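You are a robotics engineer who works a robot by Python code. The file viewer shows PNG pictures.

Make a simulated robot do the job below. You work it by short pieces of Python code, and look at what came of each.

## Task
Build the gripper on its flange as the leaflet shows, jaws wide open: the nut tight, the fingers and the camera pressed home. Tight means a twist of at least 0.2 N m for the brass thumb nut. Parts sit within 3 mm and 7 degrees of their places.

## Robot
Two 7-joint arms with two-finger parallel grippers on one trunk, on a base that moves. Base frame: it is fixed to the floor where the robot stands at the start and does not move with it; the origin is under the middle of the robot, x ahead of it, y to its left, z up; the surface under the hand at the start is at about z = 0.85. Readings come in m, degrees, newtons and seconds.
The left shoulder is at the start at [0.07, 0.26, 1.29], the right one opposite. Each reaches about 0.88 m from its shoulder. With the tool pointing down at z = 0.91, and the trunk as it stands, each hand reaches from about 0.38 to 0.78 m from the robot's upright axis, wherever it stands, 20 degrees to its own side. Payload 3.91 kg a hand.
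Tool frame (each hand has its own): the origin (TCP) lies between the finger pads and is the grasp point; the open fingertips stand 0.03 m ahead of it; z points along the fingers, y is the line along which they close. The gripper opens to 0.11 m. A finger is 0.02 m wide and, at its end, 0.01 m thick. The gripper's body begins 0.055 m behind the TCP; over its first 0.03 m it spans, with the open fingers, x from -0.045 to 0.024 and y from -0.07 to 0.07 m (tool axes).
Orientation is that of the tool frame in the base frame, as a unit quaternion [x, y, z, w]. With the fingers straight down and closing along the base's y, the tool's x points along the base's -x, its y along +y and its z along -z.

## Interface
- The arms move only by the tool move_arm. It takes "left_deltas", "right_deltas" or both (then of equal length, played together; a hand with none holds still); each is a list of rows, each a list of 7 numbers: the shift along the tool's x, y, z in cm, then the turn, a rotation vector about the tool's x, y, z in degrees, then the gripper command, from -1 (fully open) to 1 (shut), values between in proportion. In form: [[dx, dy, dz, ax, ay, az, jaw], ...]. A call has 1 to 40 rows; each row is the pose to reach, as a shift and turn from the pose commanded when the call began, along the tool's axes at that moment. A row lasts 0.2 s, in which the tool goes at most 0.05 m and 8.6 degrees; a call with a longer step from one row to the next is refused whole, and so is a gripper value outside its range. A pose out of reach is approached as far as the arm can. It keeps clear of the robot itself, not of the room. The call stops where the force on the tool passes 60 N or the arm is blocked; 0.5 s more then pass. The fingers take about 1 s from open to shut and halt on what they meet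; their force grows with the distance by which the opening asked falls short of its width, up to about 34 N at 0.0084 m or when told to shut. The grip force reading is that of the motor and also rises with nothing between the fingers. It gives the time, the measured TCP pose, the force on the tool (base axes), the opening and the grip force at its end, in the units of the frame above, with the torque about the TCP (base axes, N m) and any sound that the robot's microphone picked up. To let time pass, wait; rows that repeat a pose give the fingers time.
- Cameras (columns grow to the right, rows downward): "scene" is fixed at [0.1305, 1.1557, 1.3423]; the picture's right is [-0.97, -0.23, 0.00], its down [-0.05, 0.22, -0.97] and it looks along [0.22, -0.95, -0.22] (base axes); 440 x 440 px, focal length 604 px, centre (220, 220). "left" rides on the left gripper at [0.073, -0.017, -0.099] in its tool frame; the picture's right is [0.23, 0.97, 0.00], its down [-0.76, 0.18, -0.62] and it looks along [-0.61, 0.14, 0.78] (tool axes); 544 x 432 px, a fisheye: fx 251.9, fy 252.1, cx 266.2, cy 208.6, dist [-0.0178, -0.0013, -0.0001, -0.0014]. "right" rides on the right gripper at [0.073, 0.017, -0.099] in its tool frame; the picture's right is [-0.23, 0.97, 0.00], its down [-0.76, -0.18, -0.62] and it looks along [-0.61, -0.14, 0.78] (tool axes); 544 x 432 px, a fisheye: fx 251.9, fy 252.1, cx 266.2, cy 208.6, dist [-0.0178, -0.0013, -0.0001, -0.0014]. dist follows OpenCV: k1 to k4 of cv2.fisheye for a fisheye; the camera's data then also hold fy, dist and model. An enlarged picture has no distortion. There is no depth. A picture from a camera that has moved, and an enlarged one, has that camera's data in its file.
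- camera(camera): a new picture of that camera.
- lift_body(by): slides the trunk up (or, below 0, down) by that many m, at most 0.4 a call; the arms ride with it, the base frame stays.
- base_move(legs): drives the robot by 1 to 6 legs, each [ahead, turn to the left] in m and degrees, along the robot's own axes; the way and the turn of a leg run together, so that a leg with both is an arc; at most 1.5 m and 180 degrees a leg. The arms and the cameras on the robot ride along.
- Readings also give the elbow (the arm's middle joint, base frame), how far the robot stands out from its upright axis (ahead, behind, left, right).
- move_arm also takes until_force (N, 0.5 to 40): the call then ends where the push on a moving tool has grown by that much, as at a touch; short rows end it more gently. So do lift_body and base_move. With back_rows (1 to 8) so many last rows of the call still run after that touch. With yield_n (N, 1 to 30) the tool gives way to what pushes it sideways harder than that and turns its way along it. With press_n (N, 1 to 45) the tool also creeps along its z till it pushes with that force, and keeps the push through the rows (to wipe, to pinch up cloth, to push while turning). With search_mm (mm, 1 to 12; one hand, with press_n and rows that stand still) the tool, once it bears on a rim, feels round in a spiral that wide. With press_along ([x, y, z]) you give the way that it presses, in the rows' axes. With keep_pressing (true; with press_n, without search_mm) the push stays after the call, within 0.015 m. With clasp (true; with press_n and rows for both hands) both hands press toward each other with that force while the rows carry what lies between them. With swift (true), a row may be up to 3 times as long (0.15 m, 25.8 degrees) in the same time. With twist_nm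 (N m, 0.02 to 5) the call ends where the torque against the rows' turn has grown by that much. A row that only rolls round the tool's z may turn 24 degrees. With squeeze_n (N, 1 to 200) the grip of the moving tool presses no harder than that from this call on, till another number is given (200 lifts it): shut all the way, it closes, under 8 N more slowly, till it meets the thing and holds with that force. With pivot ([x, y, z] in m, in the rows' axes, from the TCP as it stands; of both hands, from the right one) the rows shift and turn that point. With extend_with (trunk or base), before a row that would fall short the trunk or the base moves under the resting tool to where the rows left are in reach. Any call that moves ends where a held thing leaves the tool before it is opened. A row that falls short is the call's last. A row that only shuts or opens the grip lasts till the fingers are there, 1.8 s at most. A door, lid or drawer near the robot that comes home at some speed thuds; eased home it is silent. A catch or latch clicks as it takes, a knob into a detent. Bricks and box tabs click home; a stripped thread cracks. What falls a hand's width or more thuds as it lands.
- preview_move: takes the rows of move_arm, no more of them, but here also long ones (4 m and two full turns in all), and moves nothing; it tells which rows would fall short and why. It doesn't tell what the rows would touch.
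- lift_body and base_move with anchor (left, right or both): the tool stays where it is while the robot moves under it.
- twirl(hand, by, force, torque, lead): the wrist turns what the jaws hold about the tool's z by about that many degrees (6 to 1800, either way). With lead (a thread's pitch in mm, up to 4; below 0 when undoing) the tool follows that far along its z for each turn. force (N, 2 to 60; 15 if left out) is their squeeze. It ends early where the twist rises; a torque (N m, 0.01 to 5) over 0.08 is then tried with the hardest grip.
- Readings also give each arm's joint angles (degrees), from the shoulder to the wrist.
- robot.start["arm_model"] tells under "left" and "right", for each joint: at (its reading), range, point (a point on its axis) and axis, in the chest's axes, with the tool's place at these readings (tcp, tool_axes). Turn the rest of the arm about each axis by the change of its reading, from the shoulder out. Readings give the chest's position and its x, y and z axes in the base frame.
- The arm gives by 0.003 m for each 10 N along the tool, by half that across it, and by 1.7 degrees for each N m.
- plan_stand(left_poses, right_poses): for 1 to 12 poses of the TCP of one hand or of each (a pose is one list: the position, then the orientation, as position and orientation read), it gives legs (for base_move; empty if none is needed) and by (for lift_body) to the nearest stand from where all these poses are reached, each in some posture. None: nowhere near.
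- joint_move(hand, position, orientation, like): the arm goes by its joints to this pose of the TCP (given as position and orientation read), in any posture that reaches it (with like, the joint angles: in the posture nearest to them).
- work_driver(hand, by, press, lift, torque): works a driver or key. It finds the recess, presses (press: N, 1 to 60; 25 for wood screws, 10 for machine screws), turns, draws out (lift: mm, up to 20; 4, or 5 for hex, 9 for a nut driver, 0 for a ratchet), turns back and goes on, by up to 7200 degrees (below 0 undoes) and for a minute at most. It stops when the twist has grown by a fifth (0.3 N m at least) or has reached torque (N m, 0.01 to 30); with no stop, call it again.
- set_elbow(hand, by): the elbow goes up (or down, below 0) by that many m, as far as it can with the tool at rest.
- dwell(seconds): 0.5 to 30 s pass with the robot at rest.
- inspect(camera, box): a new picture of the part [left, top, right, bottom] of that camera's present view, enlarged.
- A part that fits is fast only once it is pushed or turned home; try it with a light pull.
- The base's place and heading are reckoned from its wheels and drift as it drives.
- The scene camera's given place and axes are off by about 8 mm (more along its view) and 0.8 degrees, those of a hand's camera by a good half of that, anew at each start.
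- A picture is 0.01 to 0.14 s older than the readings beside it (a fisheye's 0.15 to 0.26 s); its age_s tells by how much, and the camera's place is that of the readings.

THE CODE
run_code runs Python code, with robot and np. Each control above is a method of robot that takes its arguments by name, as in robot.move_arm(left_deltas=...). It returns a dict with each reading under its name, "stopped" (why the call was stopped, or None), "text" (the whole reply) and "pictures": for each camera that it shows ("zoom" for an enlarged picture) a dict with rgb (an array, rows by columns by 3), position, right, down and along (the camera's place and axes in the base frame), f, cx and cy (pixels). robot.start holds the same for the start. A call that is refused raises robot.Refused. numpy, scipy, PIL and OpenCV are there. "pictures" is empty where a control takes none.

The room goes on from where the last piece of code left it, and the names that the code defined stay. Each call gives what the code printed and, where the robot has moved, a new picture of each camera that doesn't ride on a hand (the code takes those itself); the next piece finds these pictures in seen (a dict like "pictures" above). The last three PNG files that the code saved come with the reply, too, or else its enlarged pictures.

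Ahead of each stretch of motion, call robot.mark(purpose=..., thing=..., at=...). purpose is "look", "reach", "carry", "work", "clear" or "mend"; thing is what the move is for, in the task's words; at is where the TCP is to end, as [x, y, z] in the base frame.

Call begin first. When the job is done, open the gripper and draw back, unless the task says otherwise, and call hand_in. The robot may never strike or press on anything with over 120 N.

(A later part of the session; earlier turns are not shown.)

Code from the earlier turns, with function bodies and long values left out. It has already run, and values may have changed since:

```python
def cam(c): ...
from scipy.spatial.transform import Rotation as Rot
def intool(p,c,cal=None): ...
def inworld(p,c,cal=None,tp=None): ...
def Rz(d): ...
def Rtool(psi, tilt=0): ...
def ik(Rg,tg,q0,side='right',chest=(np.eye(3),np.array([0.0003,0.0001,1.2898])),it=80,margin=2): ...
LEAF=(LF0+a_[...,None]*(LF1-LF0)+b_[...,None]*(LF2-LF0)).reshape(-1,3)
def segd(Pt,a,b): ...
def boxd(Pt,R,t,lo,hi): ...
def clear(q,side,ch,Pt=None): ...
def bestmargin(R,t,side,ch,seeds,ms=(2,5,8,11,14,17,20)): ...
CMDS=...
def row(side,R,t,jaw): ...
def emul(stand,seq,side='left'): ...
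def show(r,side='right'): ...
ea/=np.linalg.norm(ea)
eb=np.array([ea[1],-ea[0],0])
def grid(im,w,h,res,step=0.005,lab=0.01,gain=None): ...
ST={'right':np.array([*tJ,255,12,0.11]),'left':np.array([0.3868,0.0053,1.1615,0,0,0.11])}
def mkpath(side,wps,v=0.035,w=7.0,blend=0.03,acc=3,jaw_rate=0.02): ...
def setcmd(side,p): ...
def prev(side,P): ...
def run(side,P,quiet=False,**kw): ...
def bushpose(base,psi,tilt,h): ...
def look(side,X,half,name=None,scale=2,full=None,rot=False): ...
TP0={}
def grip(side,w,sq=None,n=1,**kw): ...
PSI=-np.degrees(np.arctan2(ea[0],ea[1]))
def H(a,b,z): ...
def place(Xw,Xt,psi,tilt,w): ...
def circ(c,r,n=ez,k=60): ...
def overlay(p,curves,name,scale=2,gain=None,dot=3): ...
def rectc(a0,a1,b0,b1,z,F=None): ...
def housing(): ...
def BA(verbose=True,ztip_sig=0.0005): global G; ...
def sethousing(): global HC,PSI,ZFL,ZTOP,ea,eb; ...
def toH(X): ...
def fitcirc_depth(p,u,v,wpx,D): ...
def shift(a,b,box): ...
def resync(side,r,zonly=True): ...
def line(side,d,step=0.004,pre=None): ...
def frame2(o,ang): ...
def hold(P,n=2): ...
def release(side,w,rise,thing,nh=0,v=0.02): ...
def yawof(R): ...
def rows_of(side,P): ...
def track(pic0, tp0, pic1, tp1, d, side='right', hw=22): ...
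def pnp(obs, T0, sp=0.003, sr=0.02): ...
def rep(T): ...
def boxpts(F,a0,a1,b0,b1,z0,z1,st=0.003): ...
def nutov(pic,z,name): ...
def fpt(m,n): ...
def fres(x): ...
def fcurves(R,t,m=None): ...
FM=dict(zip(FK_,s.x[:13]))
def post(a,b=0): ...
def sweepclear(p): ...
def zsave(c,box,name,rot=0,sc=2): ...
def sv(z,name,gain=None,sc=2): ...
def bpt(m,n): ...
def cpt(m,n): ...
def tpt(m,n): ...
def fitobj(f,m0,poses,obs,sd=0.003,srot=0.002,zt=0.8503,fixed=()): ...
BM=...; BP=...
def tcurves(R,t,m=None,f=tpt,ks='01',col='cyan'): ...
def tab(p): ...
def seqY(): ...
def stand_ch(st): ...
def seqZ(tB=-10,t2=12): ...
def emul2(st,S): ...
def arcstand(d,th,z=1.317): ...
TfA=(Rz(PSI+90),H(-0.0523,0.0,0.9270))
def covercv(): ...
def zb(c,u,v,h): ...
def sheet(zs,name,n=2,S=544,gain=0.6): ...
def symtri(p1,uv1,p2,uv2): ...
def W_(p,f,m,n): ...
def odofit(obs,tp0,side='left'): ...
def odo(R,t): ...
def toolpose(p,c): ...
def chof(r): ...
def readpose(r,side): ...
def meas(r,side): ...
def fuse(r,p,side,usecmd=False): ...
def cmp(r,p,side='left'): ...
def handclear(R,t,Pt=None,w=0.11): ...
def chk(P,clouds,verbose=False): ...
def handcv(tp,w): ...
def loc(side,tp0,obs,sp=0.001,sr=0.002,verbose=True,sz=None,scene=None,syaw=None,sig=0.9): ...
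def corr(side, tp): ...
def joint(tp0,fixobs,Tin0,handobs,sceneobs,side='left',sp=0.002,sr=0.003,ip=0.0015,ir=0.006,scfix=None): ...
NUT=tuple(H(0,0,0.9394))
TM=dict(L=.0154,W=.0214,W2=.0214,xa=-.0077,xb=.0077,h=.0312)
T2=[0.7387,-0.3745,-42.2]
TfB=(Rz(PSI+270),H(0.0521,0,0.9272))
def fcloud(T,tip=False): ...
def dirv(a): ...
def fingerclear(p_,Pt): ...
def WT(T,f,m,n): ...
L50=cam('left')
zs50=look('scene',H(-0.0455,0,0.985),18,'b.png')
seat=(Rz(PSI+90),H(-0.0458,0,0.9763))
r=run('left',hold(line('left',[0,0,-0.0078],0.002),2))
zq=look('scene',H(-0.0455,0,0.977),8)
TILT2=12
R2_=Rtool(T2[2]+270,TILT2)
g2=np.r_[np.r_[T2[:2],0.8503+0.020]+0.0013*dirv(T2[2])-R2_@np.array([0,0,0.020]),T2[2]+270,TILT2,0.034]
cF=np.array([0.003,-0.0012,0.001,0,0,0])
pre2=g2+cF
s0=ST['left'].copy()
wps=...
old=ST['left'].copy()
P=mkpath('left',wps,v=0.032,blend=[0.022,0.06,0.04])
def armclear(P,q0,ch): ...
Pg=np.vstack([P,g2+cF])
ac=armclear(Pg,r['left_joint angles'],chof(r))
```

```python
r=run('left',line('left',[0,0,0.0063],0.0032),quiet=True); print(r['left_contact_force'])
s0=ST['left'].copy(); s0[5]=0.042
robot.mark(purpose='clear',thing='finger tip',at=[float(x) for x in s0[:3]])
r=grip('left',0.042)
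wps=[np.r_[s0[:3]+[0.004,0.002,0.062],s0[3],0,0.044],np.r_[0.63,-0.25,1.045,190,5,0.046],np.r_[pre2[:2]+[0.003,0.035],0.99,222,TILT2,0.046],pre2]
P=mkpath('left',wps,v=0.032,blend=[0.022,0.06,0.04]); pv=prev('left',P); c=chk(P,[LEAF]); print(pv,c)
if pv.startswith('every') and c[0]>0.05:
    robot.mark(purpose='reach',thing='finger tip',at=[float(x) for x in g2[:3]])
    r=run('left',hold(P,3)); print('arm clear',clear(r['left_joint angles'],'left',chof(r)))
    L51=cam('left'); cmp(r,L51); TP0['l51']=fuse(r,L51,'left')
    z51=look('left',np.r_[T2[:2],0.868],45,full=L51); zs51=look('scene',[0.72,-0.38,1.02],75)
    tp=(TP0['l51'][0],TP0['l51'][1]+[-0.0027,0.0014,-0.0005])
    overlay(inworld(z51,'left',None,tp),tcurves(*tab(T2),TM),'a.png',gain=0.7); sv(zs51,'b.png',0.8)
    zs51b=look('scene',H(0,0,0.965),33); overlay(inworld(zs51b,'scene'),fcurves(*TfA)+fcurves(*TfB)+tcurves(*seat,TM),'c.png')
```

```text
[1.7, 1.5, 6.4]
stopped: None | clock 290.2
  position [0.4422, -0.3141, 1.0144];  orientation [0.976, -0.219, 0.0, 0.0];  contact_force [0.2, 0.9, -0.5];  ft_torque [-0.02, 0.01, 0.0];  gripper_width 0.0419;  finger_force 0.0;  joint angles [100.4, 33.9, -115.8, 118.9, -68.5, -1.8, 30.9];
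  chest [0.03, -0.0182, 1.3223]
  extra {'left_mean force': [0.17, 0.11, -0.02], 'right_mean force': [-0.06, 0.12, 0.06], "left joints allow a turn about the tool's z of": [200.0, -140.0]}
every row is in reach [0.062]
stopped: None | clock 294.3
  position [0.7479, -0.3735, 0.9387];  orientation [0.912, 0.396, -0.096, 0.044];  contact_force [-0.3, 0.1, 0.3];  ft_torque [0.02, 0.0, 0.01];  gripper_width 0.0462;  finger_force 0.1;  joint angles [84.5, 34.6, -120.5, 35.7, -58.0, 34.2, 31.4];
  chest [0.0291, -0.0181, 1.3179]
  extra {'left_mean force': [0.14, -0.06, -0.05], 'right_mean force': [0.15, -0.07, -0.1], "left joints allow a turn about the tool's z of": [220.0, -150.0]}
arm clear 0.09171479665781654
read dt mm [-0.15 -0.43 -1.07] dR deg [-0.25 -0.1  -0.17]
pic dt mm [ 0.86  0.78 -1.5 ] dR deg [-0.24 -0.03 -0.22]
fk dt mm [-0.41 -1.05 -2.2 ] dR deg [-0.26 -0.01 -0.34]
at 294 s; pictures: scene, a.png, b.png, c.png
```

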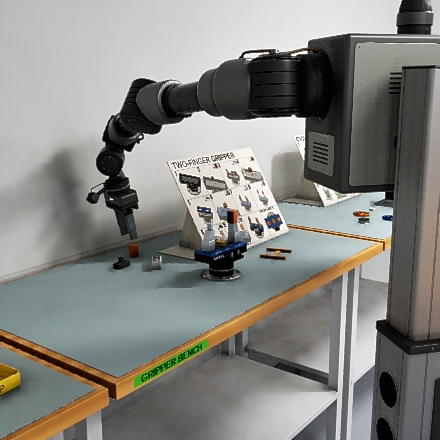

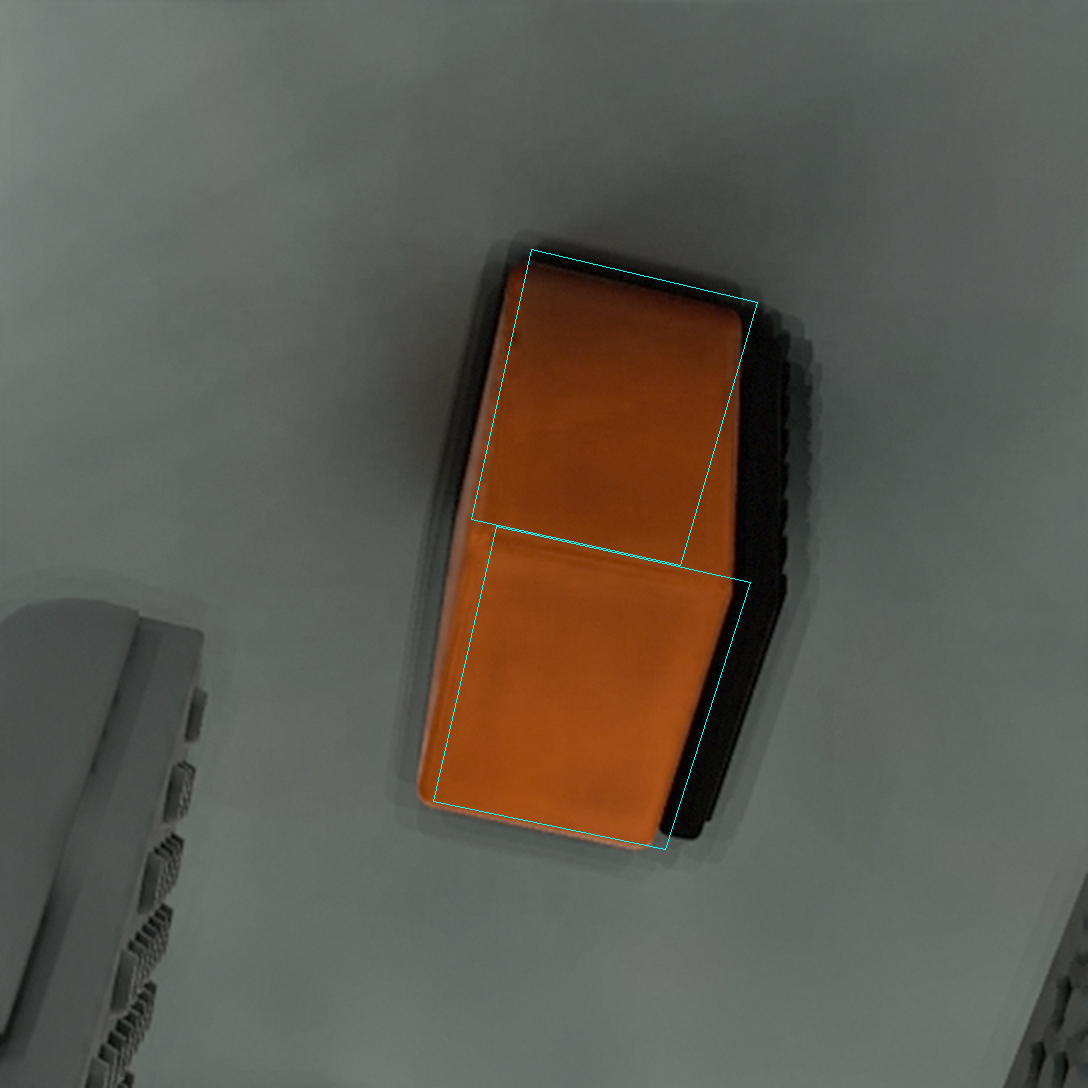

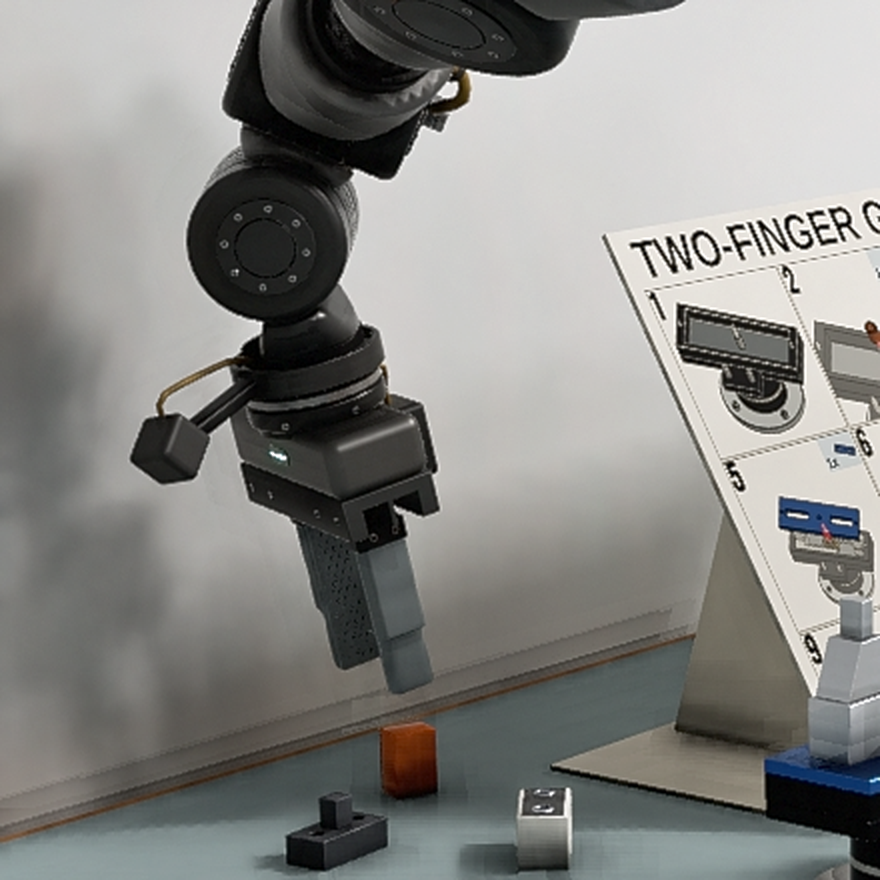

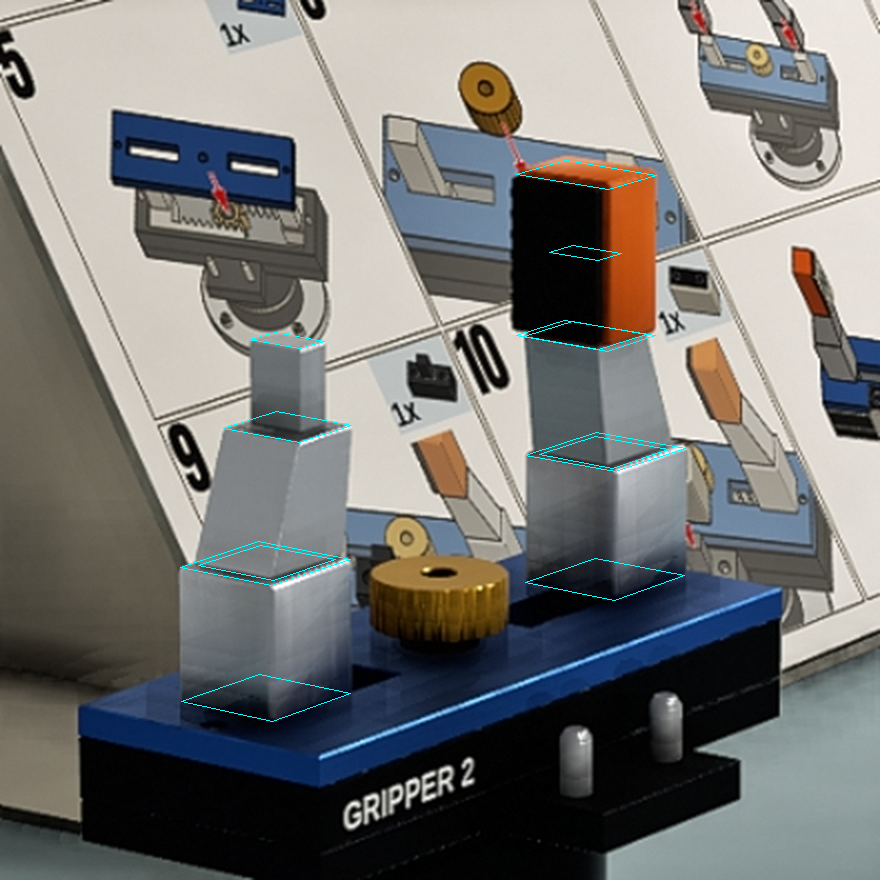

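```python
ptsT={'0-+':(513,260),'0++':(742,313),'1-+':(476,527),'1++':(735,585),'1--':(414,803),'1+-':(649,853)}
tp51=loc('left',tp,[(z51,{W_(T2,tpt,TM,n):uv for n,uv in ptsT.items()})],sp=0.003,sr=0.002,sz=0.0006,syaw=0.02,sig=1.5)
c2=corr('left',tp51); print(c2)
g=g2+c2
mid=g.copy(); mid[:3]-=R2_[:,2]*0.03; mid[5]=0.04
P=mkpath('left',[mid,g],v=0.016,blend=0.012,acc=2); pv=prev('left',P); print(pv)
if pv.startswith('every'):
    r=run('left',hold(P,2)); print('arm clear',clear(r['left_joint angles'],'left',chof(r)))
    L52=cam('left'); cmp(r,L52); TP0['l52']=fuse(r,L52,'left')
    z52=look('left',np.r_[T2[:2],0.868],55,full=L52); zs52=look('scene',np.r_[T2[:2],0.875],20)
    tp52=(Rz(-c2[3])@CMDS['left']['R'],CMDS['left']['t']-c2[:3])
    overlay(inworld(z52,'left',None,tp52),tcurves(*tab(T2),TM),'a.png',gain=0.7); sv(zs52,'b.png',0.7)
```

```text
loc corr [ 1.18 -0.09  0.28  1.22 -0.79  3.91] res [ 0.8 -1.5 -0.5 -1.3  0.8  1.2 -1.2  0.8  0.6  0.6 -0.6  0.1]
[ 0.0016 -0.0008  0.002   0.0596  0.      0.    ]
every row is in reach
stopped: None | clock 295.8
  position [0.7389, -0.3824, 0.8903];  orientation [0.912, 0.397, -0.096, 0.041];  contact_force [0.3, -0.8, 0.4];  ft_torque [0.01, 0.02, 0.01];  gripper_width 0.0338;  finger_force 0.0;  joint angles [78.1, 29.2, -123.7, 26.4, -52.3, 39.3, 33.1];
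  chest [0.0289, -0.0184, 1.3179]
  extra {'left_mean force': [0.04, -0.05, -0.12], 'right_mean force': [-0.16, -0.13, 0.68], "left joints allow a turn about the tool's z of": [230.0, -140.0]}
arm clear 0.059044325543803615
read dt mm [-0.63 -2.1  -1.52] dR deg [ 0.07  0.05 -0.16]
pic dt mm [-0.02 -1.13 -2.18] dR deg [-0.23  0.06 -0.11]
fk dt mm [-0.82 -1.74 -1.62] dR deg [-0.19  0.2  -0.19]
at 296 s; pictures: scene, a.png, b.png
```

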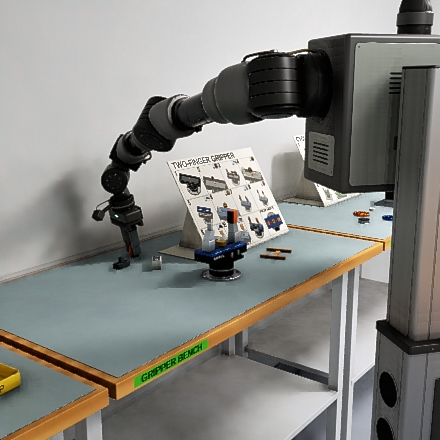

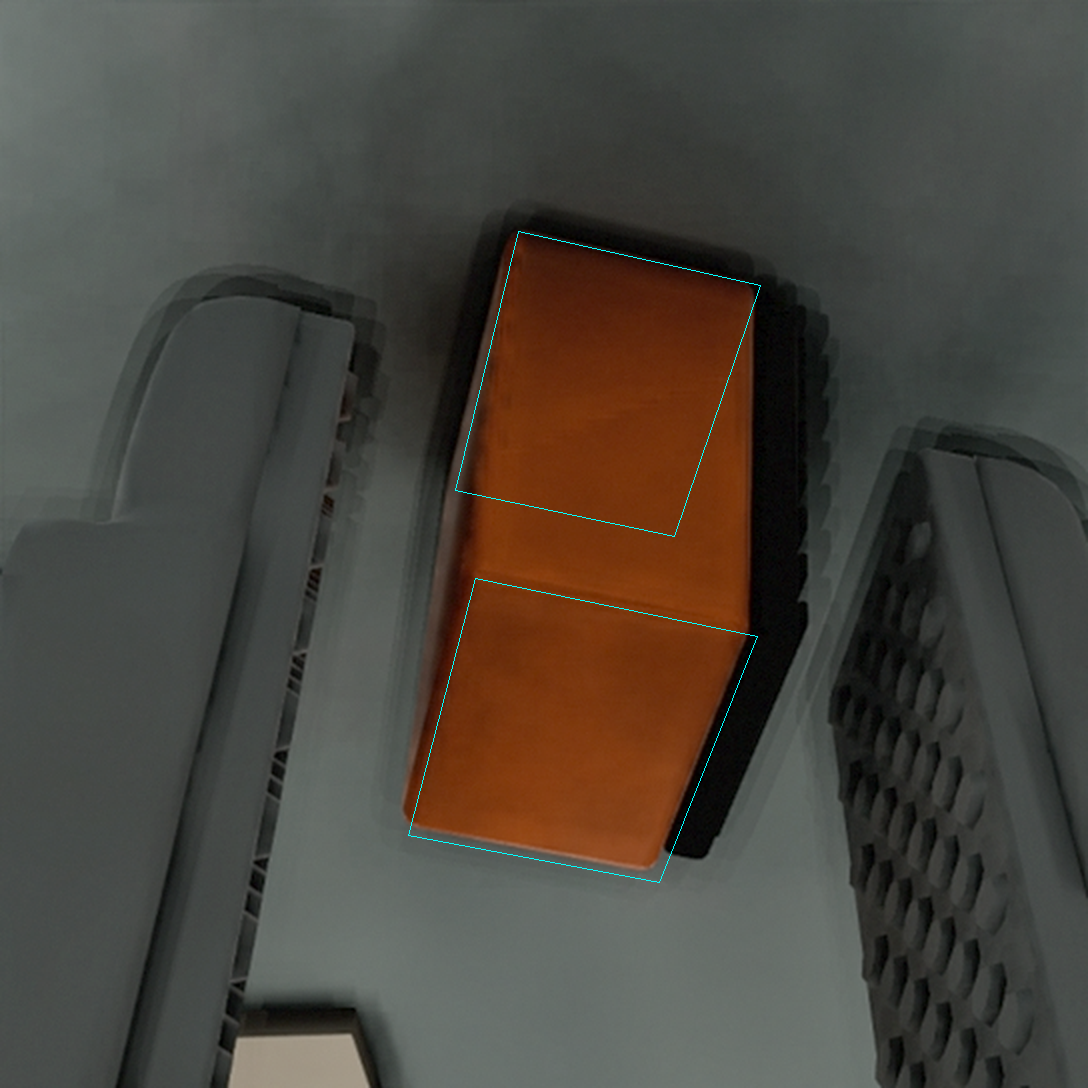

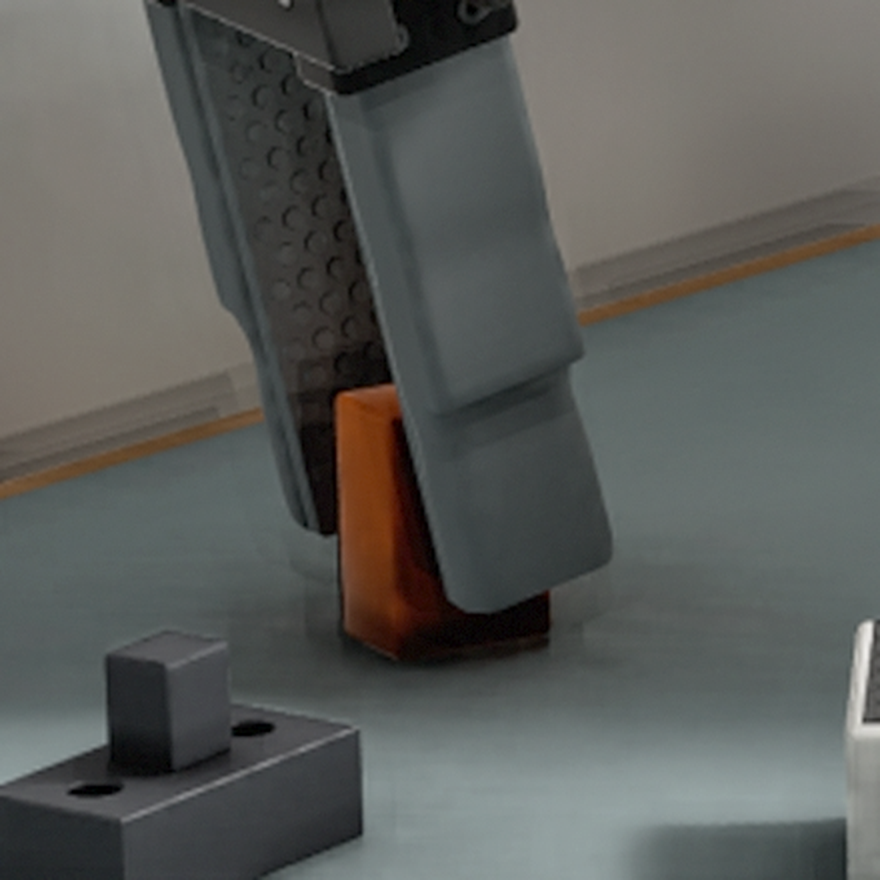

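```python
r=grip('left',0.0)
L53=cam('left'); TP0['l53']=fuse(r,L53,'left')
z53=look('left',np.r_[T2[:2],0.868],45,full=L53); sv(z53,'a.png',0.55)
```

```text
stopped: None | clock 296.6
  position [0.7391, -0.3823, 0.8903];  orientation [0.912, 0.397, -0.096, 0.042];  contact_force [0.0, -0.1, 0.1];  ft_torque [-0.02, -0.01, 0.02];  gripper_width 0.0179;  finger_force 34.1;  joint angles [78.0, 29.2, -123.8, 26.3, -52.3, 39.3, 33.1];
  chest [0.029, -0.0183, 1.3179]
  extra {'left_mean force': [0.02, -0.02, -0.29], 'right_mean force': [-0.12, 0.2, 0.38], "left joints allow a turn about the tool's z of": [230.0, -140.0]}
at 297 s; pictures: scene, a.png
```

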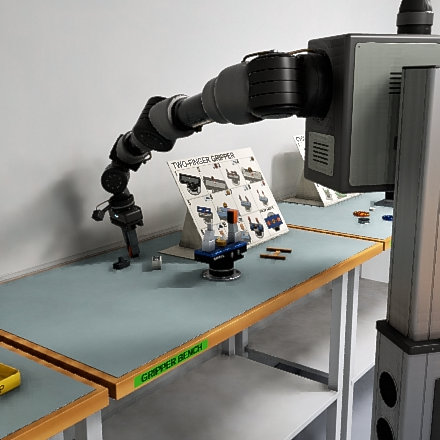

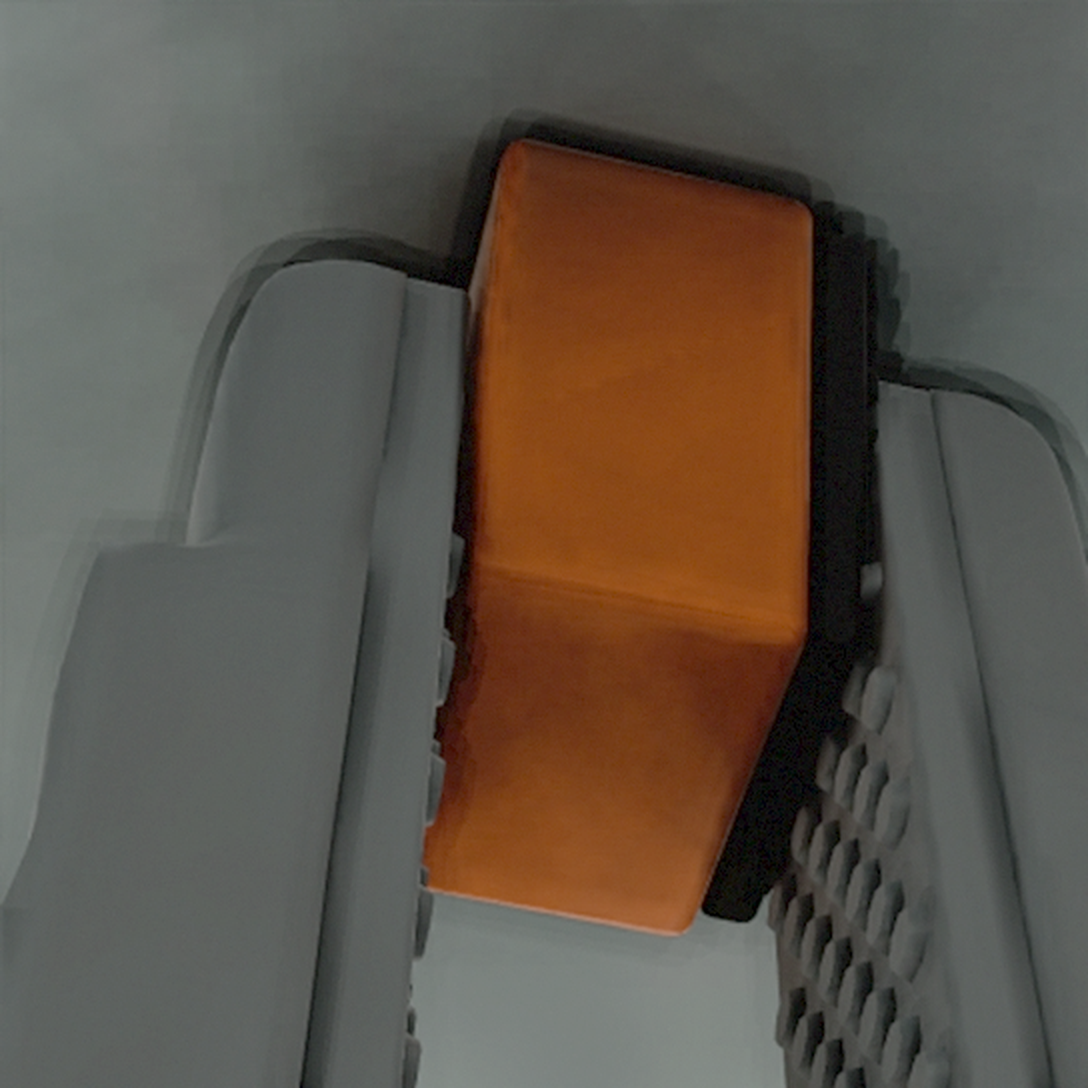

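```python
ptsT2={'0-+':(512,136),'0++':(814,203),'1-+':(466,567),'1++':(808,635),'1+-':(690,939)}
Rw,tw=tab(T2); T0=(tp52[0].T@Rw,tp52[0].T@(tw-tp52[1])); print(T0[1])
TT2=pnp([(intool(z53,'left'),[(tpt(TM,n),uv) for n,uv in ptsT2.items()])],T0,sp=0.0007,sr=0.004)
print(np.round(TT2[1]*1000,2), np.round(np.degrees(Rot.from_matrix(TT2[0]@T0[0].T).as_rotvec()),2))
cH=np.array([0.0014,-0.0007,0.0012,-0.15,0,0])
tgt=place(H(0.0454,0,0.9995),TT2[1],PSI+180,TILT2,0.0)+cH; print(tgt)
s0=ST['left'].copy()
wps=[np.r_[s0[:3]-R2_[:,2]*0.075+[0,0.008,0],224,TILT2,0],np.r_[0.66,-0.255,1.035,195,TILT2,0],np.r_[tgt[:2],1.06,tgt[3:]],tgt]
P=mkpath('left',wps,v=0.035,w=8,blend=[0.04,0.06,0.012]); pv=prev('left',P); c=chk(P,[LEAF,fcloud(TfA,True)]); ac=min(a[0] for a in armclear(P,r['left_joint angles'],chof(r))); print(len(P),pv,c,ac)
for p_ in P:
    ft=p_[:3]+Rtool(p_[3],p_[4])@TT2[1]; print(np.round(toH(ft)*1000),round(p_[3]),end='; ')
if pv.startswith('every') and c[0]>0.045 and c[1]>0.02 and ac>0.05:
    robot.mark(purpose='carry',thing='finger tip',at=[float(x) for x in tgt[:3]-[0,0,0.023]])
    r=run('left',hold(P,3))
    L54=cam('left'); cmp(r,L54); TP0['l54']=fuse(r,L54,'left')
    z54=look('left',H(0.0455,0,0.98),55,full=L54); z54w=look('left',H(0.01,0,0.94),85,full=L54); zs54=look('scene',H(0.0455,0,0.995),18)
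    tp=(TP0['l54'][0],TP0['l54'][1]+[-0.0007,0.002,-0.0001]); Tf=(tp[0]@TT2[0],tp[1]+tp[0]@TT2[1])
    overlay(inworld(z54,'left',None,tp),tcurves(*Tf,TM)+[(c_,'yellow') for c_,_ in fcurves(*TfB)],'a.png',gain=0.7)
    overlay(inworld(z54w,'left',None,tp),covercv()+[(np.array(NUT)[None],'red')],'c.png',gain=0.7)
    overlay(inworld(zs54,'scene'),tcurves(*Tf,TM)+[(c_,'yellow') for c_,_ in fcurves(*TfB)],'b.png',gain=0.8)
```

```text
[ 0.0042 -0.0013  0.0396]
pnp res [ 0.9  0.1 -0.7  0.  -1.6 -0.9  1.5  0.3 -0.   0.6] sd [0.15 0.08 0.29 2.33 2.63 2.66]
[ 4.02 -1.34 40.74] [ 0.17  0.14 -0.08]
[  0.4872  -0.2302   1.0414 155.523   12.       0.    ]
14 every row is in reach [0.069 0.058] 0.07010779620558133
[ 19. 297. 862.] 227; [ 26. 297. 885.] 226; [ 37. 291. 917.] 223; [ 50. 268. 940.] 217; [ 62. 239. 956.] 211; [ 74. 210. 972.] 204; [ 81. 178. 986.] 197; [ 81. 145. 996.] 189; [  75.  111. 1003.] 181; [  66.   78. 1008.] 174; [  57.   45. 1013.] 166; [  49.   17. 1017.] 159; [  45.    2. 1011.] 156; [  45.    2. 1001.] 156; stopped: None | clock 300.2
  position [0.4841, -0.234, 1.0405];  orientation [0.971, -0.216, -0.102, -0.022];  contact_force [0.0, 1.2, -0.1];  ft_torque [0.03, 0.03, 0.01];  gripper_width 0.0179;  finger_force 34.3;  joint angles [103.9, 51.8, -114.9, 123.8, -69.7, 10.8, 18.9];
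  chest [0.0283, -0.018, 1.3195]
  extra {'left_mean force': [0.15, 0.0, -0.04], 'right_mean force': [-0.34, -0.09, -0.14], "left joints allow a turn about the tool's z of": [190.0, -150.0]}
read dt mm [-0.32  0.45 -0.89] dR deg [-0.08  0.01  0.06]
pic dt mm [-0.28  0.86 -3.5 ] dR deg [-0.15  0.11  0.14]
fk dt mm [-0.79 -0.15 -1.35] dR deg [-0.19  0.07  0.11]
at 300 s; pictures: scene, a.png, c.png, b.png
```

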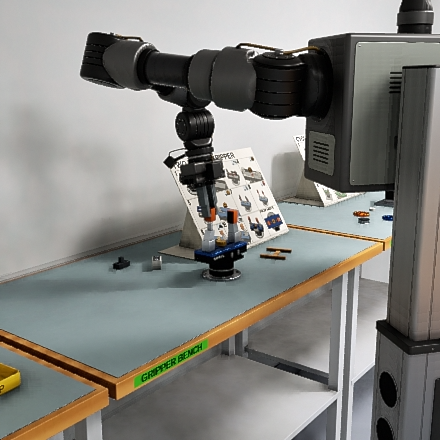

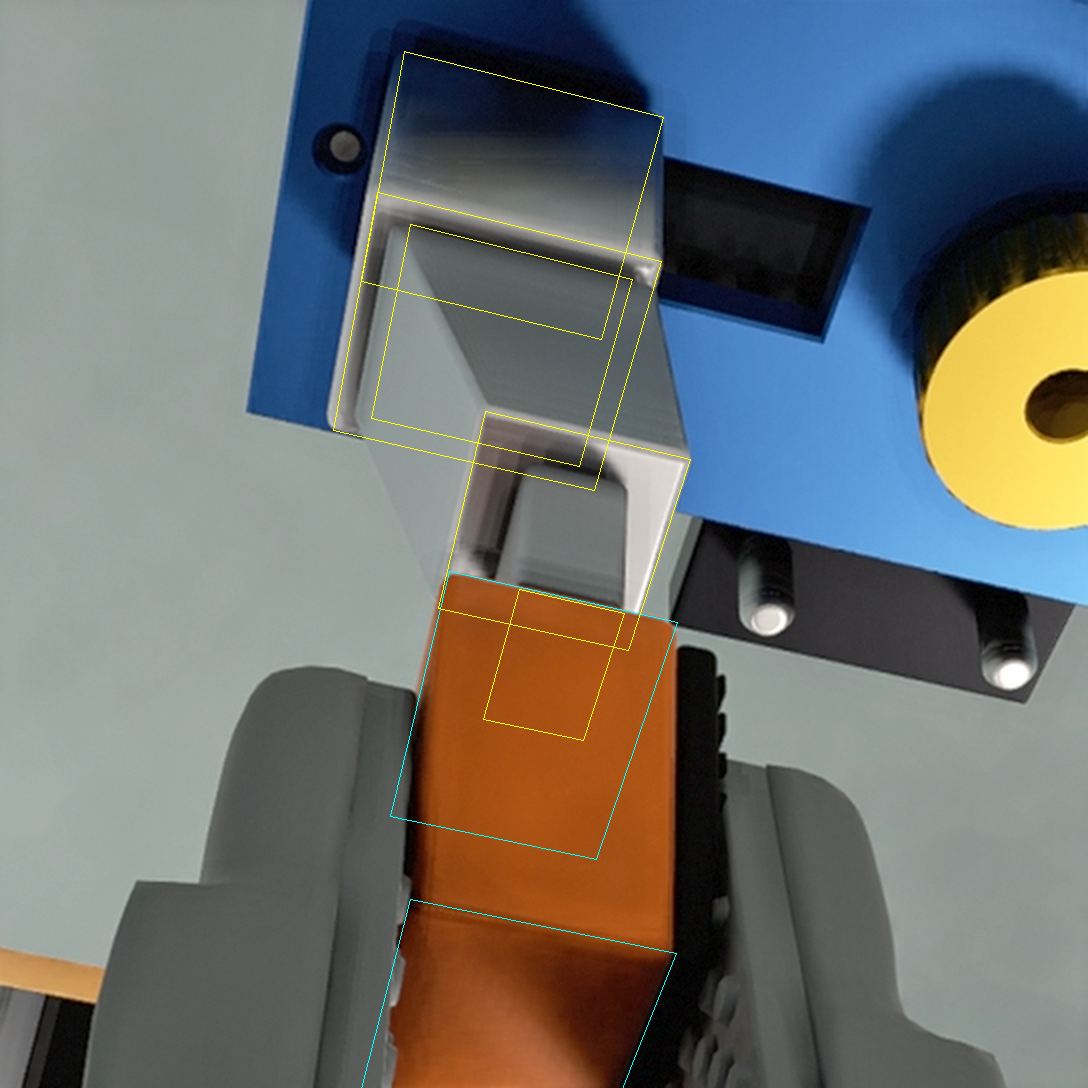

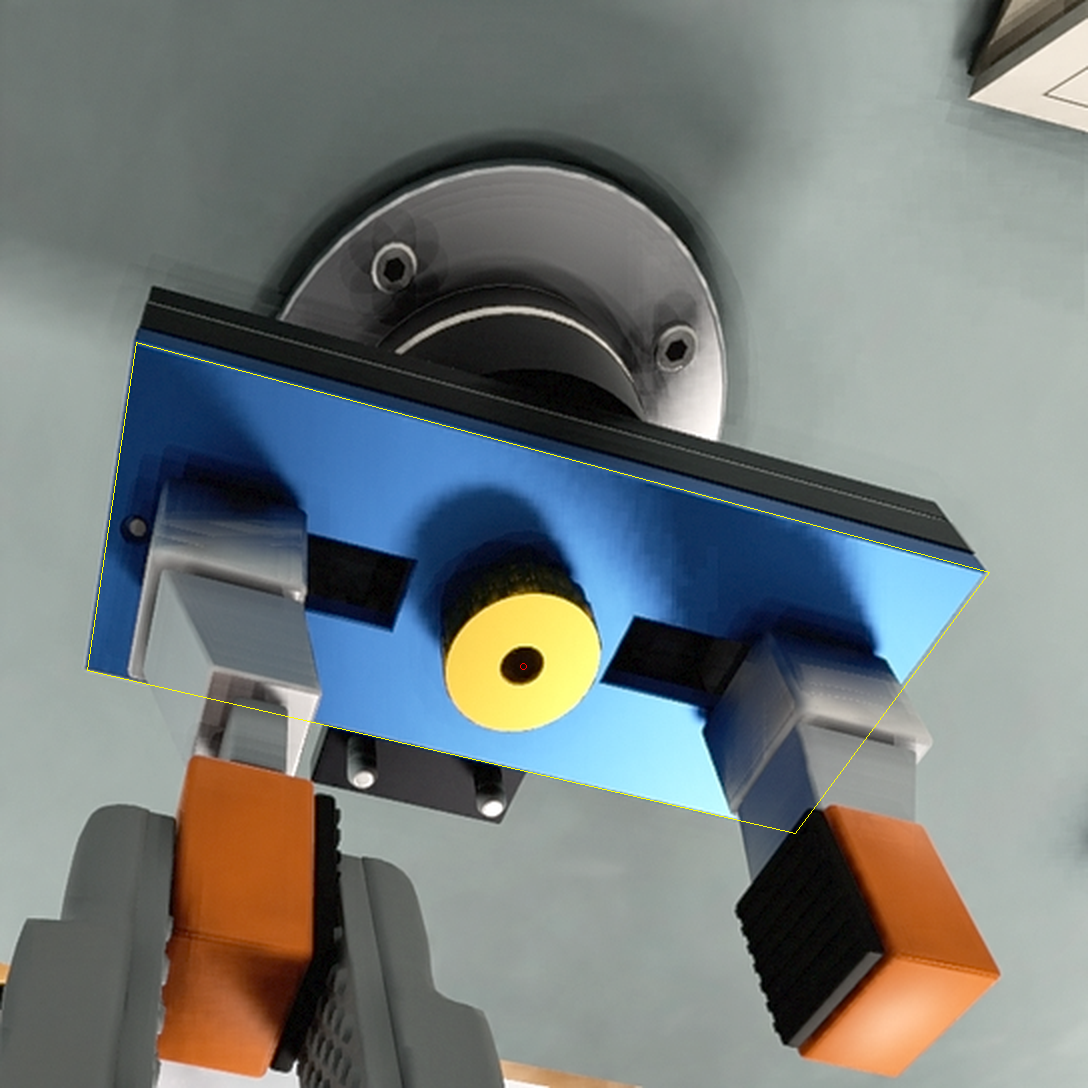

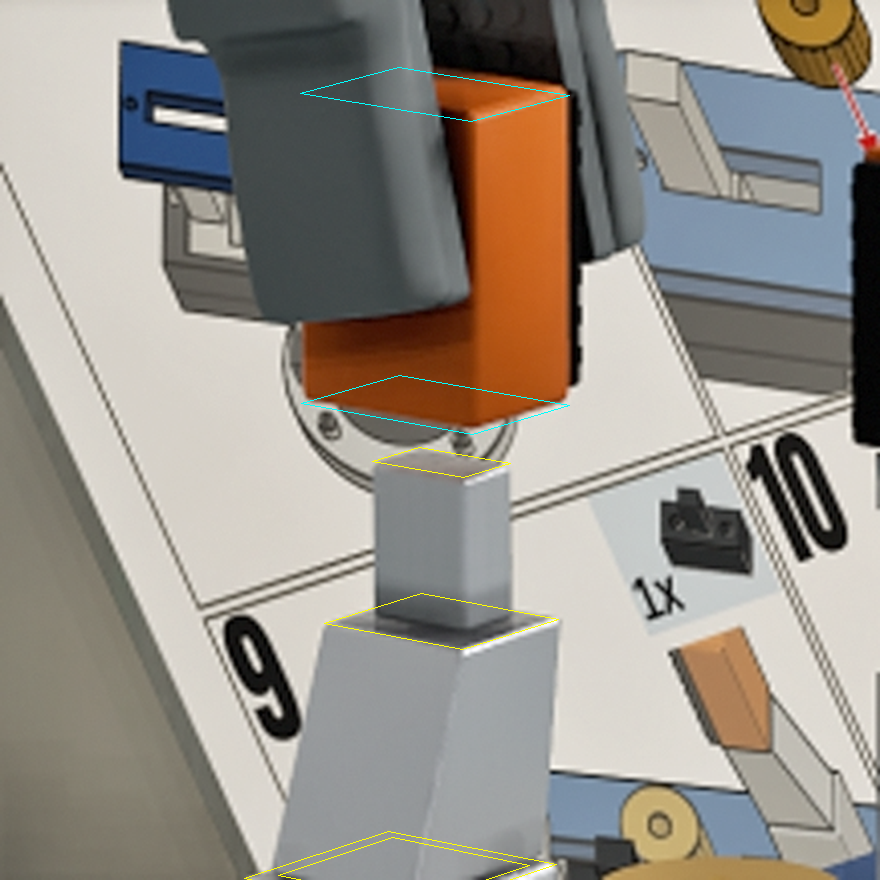

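```python
fb={WT(TfB,fpt,FM,n):uv for n,uv in {'0-+':(399,51),'0++':(665,117),'1-+':(373,193),'1++':(662,262),'3-+':(484,411),'3++':(691,459),'1--':(326,429),'4-+':(517,585),'4++':(626,607)}.items()}
sf={WT(TfB,fpt,FM,n):uv for n,uv in {'4--':(465,479),'4+-':(509,465),'4-+':(374,462),'3--':(463,650),'3+-':(558,621),'3-+':(326,624)}.items()}
so=[(zs54,[(tpt(TM,n),uv) for n,uv in {'0--':(474,428),'0+-':(567,398),'0-+':(305,398),'1--':(472,115),'1+-':(569,88)}.items()])]
ho=[(z53,[(tpt(TM,n),uv) for n,uv in ptsT2.items()])]
tp54,TT2b,Tw2=joint(tp,[(z54,fb)],TT2,ho,so,scfix=sf,sr=0.002,ip=0.0008)
ten=toH(TfB[1]+TfB[0]@[0.00675,0,0.0655]); off=ten-toH(Tw2[1]); print('tenon',ten*1000,'off',off*1000)
if np.hypot(*off[:2])<0.002:
    d=off[0]*ea+off[1]*eb; dps=270-(np.degrees(np.arctan2(Tw2[0][1,0],Tw2[0][0,0]))-PSI)%360
    zm0=meas(r,'left')[2]; zf0=Tw2[1][2]
    P=line('left',[0,0,-0.027],0.003,pre=[d[0],d[1],-0.001,dps])
    r=run('left',P,until_force=15)
    t=resync('left',r) if r['stopped'] else meas(r,'left')
    print('foot z',zf0+t[2]-zm0, r.get('heard'))
    L55=cam('left'); z55=look('left',H(0.0455,0,0.975),55,'a.png',full=L55)
    seatB=(Rz(PSI+270),H(0.0454,0,0.9765))
    zs55=look('scene',H(0.0455,0,0.985),14); overlay(inworld(zs55,'scene'),tcurves(*seatB,TM)+[(c_,'yellow') for c_,_ in fcurves(*TfB)],'b.png',gain=0.8)
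```

```text
corr [-0.05 -0.01  0.4  -2.26 -1.33  0.68  0.07  0.01 -0.26 -1.1  -2.42 -1.85  0.34  0.17]
res [ 1.7 -0.1 -2.3 -0.   1.6 -1.2 -1.7 -0.8 -0.1 -0.9 -1.2 -0.9  3.3  0.2  0.5  0.9 -1.7  1.7  0.5  0.3 -0.3  0.1 -1.1 -0.5  1.1  0.2  0.3  0.9 -0.5  0.   1.5  0.6 -1.7
 -0.2 -0.1  0.2 -0.   0.4 -0.7 -0.4  1.  -0.4 -0.6 -0.   0.1  0.   0.8 -0.7 -0.5  0. ]
part at [ 46.66  -0.34 999.51] yaw-PSI 270.16 lean a,b deg [ 0.09 -0.12]
tenon [ 45.35   0.   992.7 ] off [-1.3091  0.3364 -6.8148]
STOPPED stopped in row 10 (left hand): the force on the tool changed by as much as was asked; the commanded pose now lies on the row's line, as far along as the tool got
stopped: stopped in row 10 (left hand): the force on the tool changed by as much as was asked; the commanded pose now lies on the row's line, as far along as the tool got | clock 303.0
  position [0.4834, -0.237, 1.0176];  orientation [0.971, -0.216, -0.102, -0.022];  contact_force [1.5, 0.5, 3.9];  ft_torque [0.0, -0.04, 0.01];  gripper_width 0.0179;  finger_force 33.9;  joint angles [100.5, 51.1, -115.3, 122.0, -68.4, 8.2, 17.5];
  chest [0.0282, -0.0177, 1.3194]
  extra {"left joints allow a turn about the tool's z of": [190.0, -150.0], 'stopped in row 10 (left hand)': "the force on the tool changed by as much as was asked; the commanded pose now lies on the row's line, as far along as the tool got"}
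foot z 0.9768231641478915 None
at 303 s; pictures: scene, a.png, b.png
```

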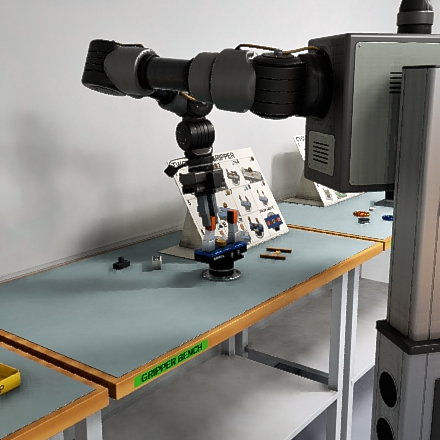

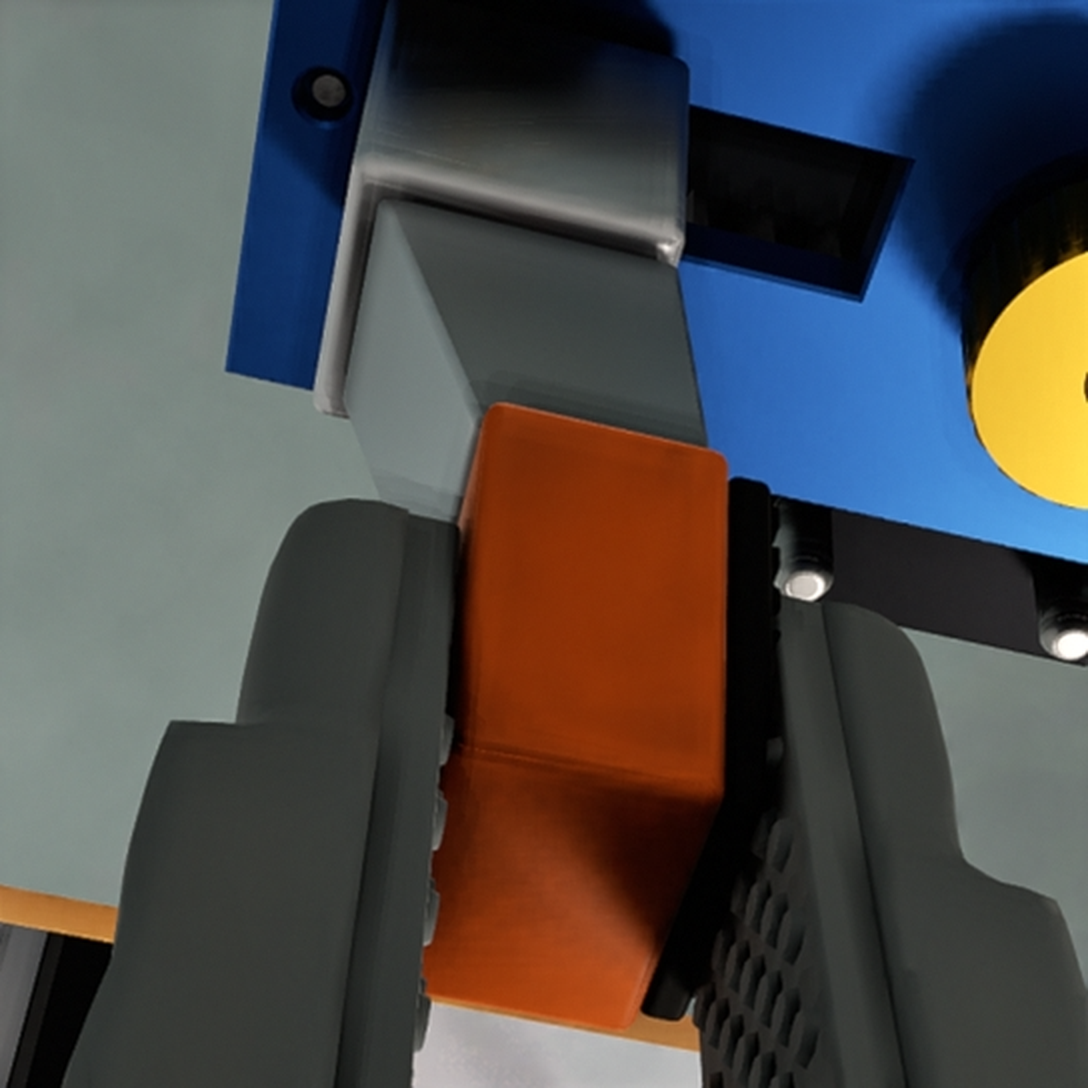

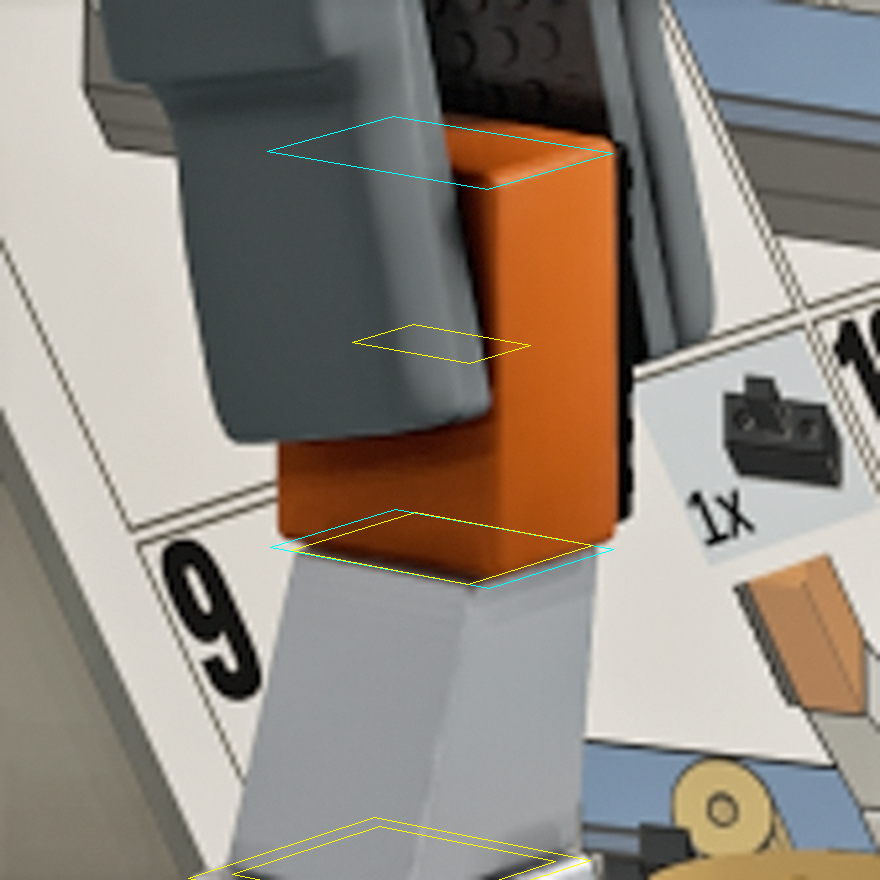

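```python
BK=BP[0].copy(); Rk=Rtool(BK[2]+90,0)
g3=np.r_[np.r_[BK[:2],0.8833]-0.003*Rk[:,0],BK[2]+90,0,0.06]
cF=np.array([0.0022,-0.001,0.0015,0,0,0])
pre3=g3+cF+[0,0,0.045,0,0,0.01]
s0=ST['left'].copy(); s0[5]=0.04
wps=[np.r_[s0[:3]+[0.01,-0.004,0.055],s0[3],9,0.046],np.r_[pre3[:2]+[-0.03,0.008],0.985,161,0,0.068],pre3]
old=ST['left'].copy(); ST['left']=s0.copy(); P=mkpath('left',wps,v=0.032,blend=[0.02,0.04]); ST['left']=old
P0=np.vstack([s0,P]); D=np.array([P0[i]+(P0[i+1]-P0[i])*k/4 for i in range(len(P0)-1) for k in range(4)])
ALLF=np.vstack([fcloud(TfA,True),fcloud(TfB,True)])
pv=prev('left',P0); fc=min(fingerclear(p_,ALLF) for p_ in D); c=chk(P,[LEAF]); print(pv,fc,c); print(np.round(P,3))
if pv.startswith('every') and fc>0.007 and c[0]>0.05:
    robot.mark(purpose='clear',thing='finger tip',at=[float(x) for x in s0[:3]])
    r=grip('left',0.04)
    robot.mark(purpose='reach',thing='camera bracket',at=[float(x) for x in g3[:3]])
    r=run('left',hold(P,3))
    L56=cam('left'); cmp(r,L56); TP0['l56']=fuse(r,L56,'left')
    z56=look('left',np.r_[BK[:2],0.863],55,full=L56); zs56=look('scene',np.r_[BK[:2],0.882],28)
    tp=(TP0['l56'][0],TP0['l56'][1]+[-0.002,0.0013,-0.0004])
    overlay(inworld(z56,'left',None,tp),tcurves(*tab(BK),BM,bpt,'013'),'a.png',gain=0.6); overlay(inworld(zs56,'scene'),tcurves(*tab(BK),BM,bpt,'013')+handcv(tp,0.072),'b.png',gain=0.7)
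    zs56b=look('scene',H(0,0,0.965),33); overlay(inworld(zs56b,'scene'),fcurves(*TfA)+fcurves(*TfB)+tcurves(*seat,TM)+tcurves(*seatB,TM),'c.png')
```

```text
every row is in reach 0.009567033747960665 [0.077]
[[  0.489  -0.232   1.028 155.367  11.443   0.041]
 [  0.493  -0.234   1.048 155.367  10.33    0.043]
 [  0.511  -0.238   1.066 155.758   8.39    0.047]
 [  0.54   -0.242   1.055 156.533   7.137   0.051]
 [  0.568  -0.246   1.043 157.308   5.899   0.054]
 [  0.597  -0.251   1.03  158.082   4.662   0.057]
 [  0.625  -0.255   1.018 158.857   3.424   0.06 ]
 [  0.654  -0.259   1.006 159.631   2.187   0.063]
 [  0.682  -0.263   0.993 160.405   0.994   0.066]
 [  0.706  -0.268   0.975 161.153   0.185   0.068]
 [  0.721  -0.271   0.953 161.715   0.      0.069]
 [  0.73   -0.273   0.938 162.064   0.      0.07 ]
 [  0.734  -0.275   0.93  162.238   0.      0.07 ]]
stopped: None | clock 303.8
  position [0.4825, -0.2361, 1.0163];  orientation [0.971, -0.216, -0.102, -0.022];  contact_force [0.4, 0.2, -0.6];  ft_torque [0.0, 0.0, 0.01];  gripper_width 0.0402;  finger_force 0.0;  joint angles [100.4, 51.0, -115.3, 122.0, -68.3, 8.0, 17.5];
  chest [0.0285, -0.0178, 1.3195]
  extra {'left_mean force': [0.22, -0.1, 0.92], 'right_mean force': [0.03, 0.03, 0.0], "left joints allow a turn about the tool's z of": [190.0, -150.0]}
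stopped: None | clock 307.1
  position [0.7285, -0.282, 0.93];  orientation [0.987, -0.159, 0.0, 0.0];  contact_force [-0.5, -0.7, 0.0];  ft_torque [0.01, 0.01, 0.02];  gripper_width 0.0697;  finger_force 0.0;  joint angles [91.5, 48.7, -124.4, 70.3, -58.7, 11.5, -20.1];
  chest [0.0298, -0.0173, 1.3177]
  extra {'left_mean force': [0.14, -0.08, 0.05], 'right_mean force': [0.33, -0.16, -0.17], "left joints allow a turn about the tool's z of": [160.0, -210.0]}
read dt mm [-2.1 -0.4  0.2] dR deg [0.   0.   0.12]
pic dt mm [-1.32  0.28 -1.68] dR deg [ 0.05 -0.07  0.13]
fk dt mm [ 0.06  1.05 -0.7 ] dR deg [ 0.1  -0.09  0.26]
at 307 s; pictures: scene, a.png, b.png, c.png
```

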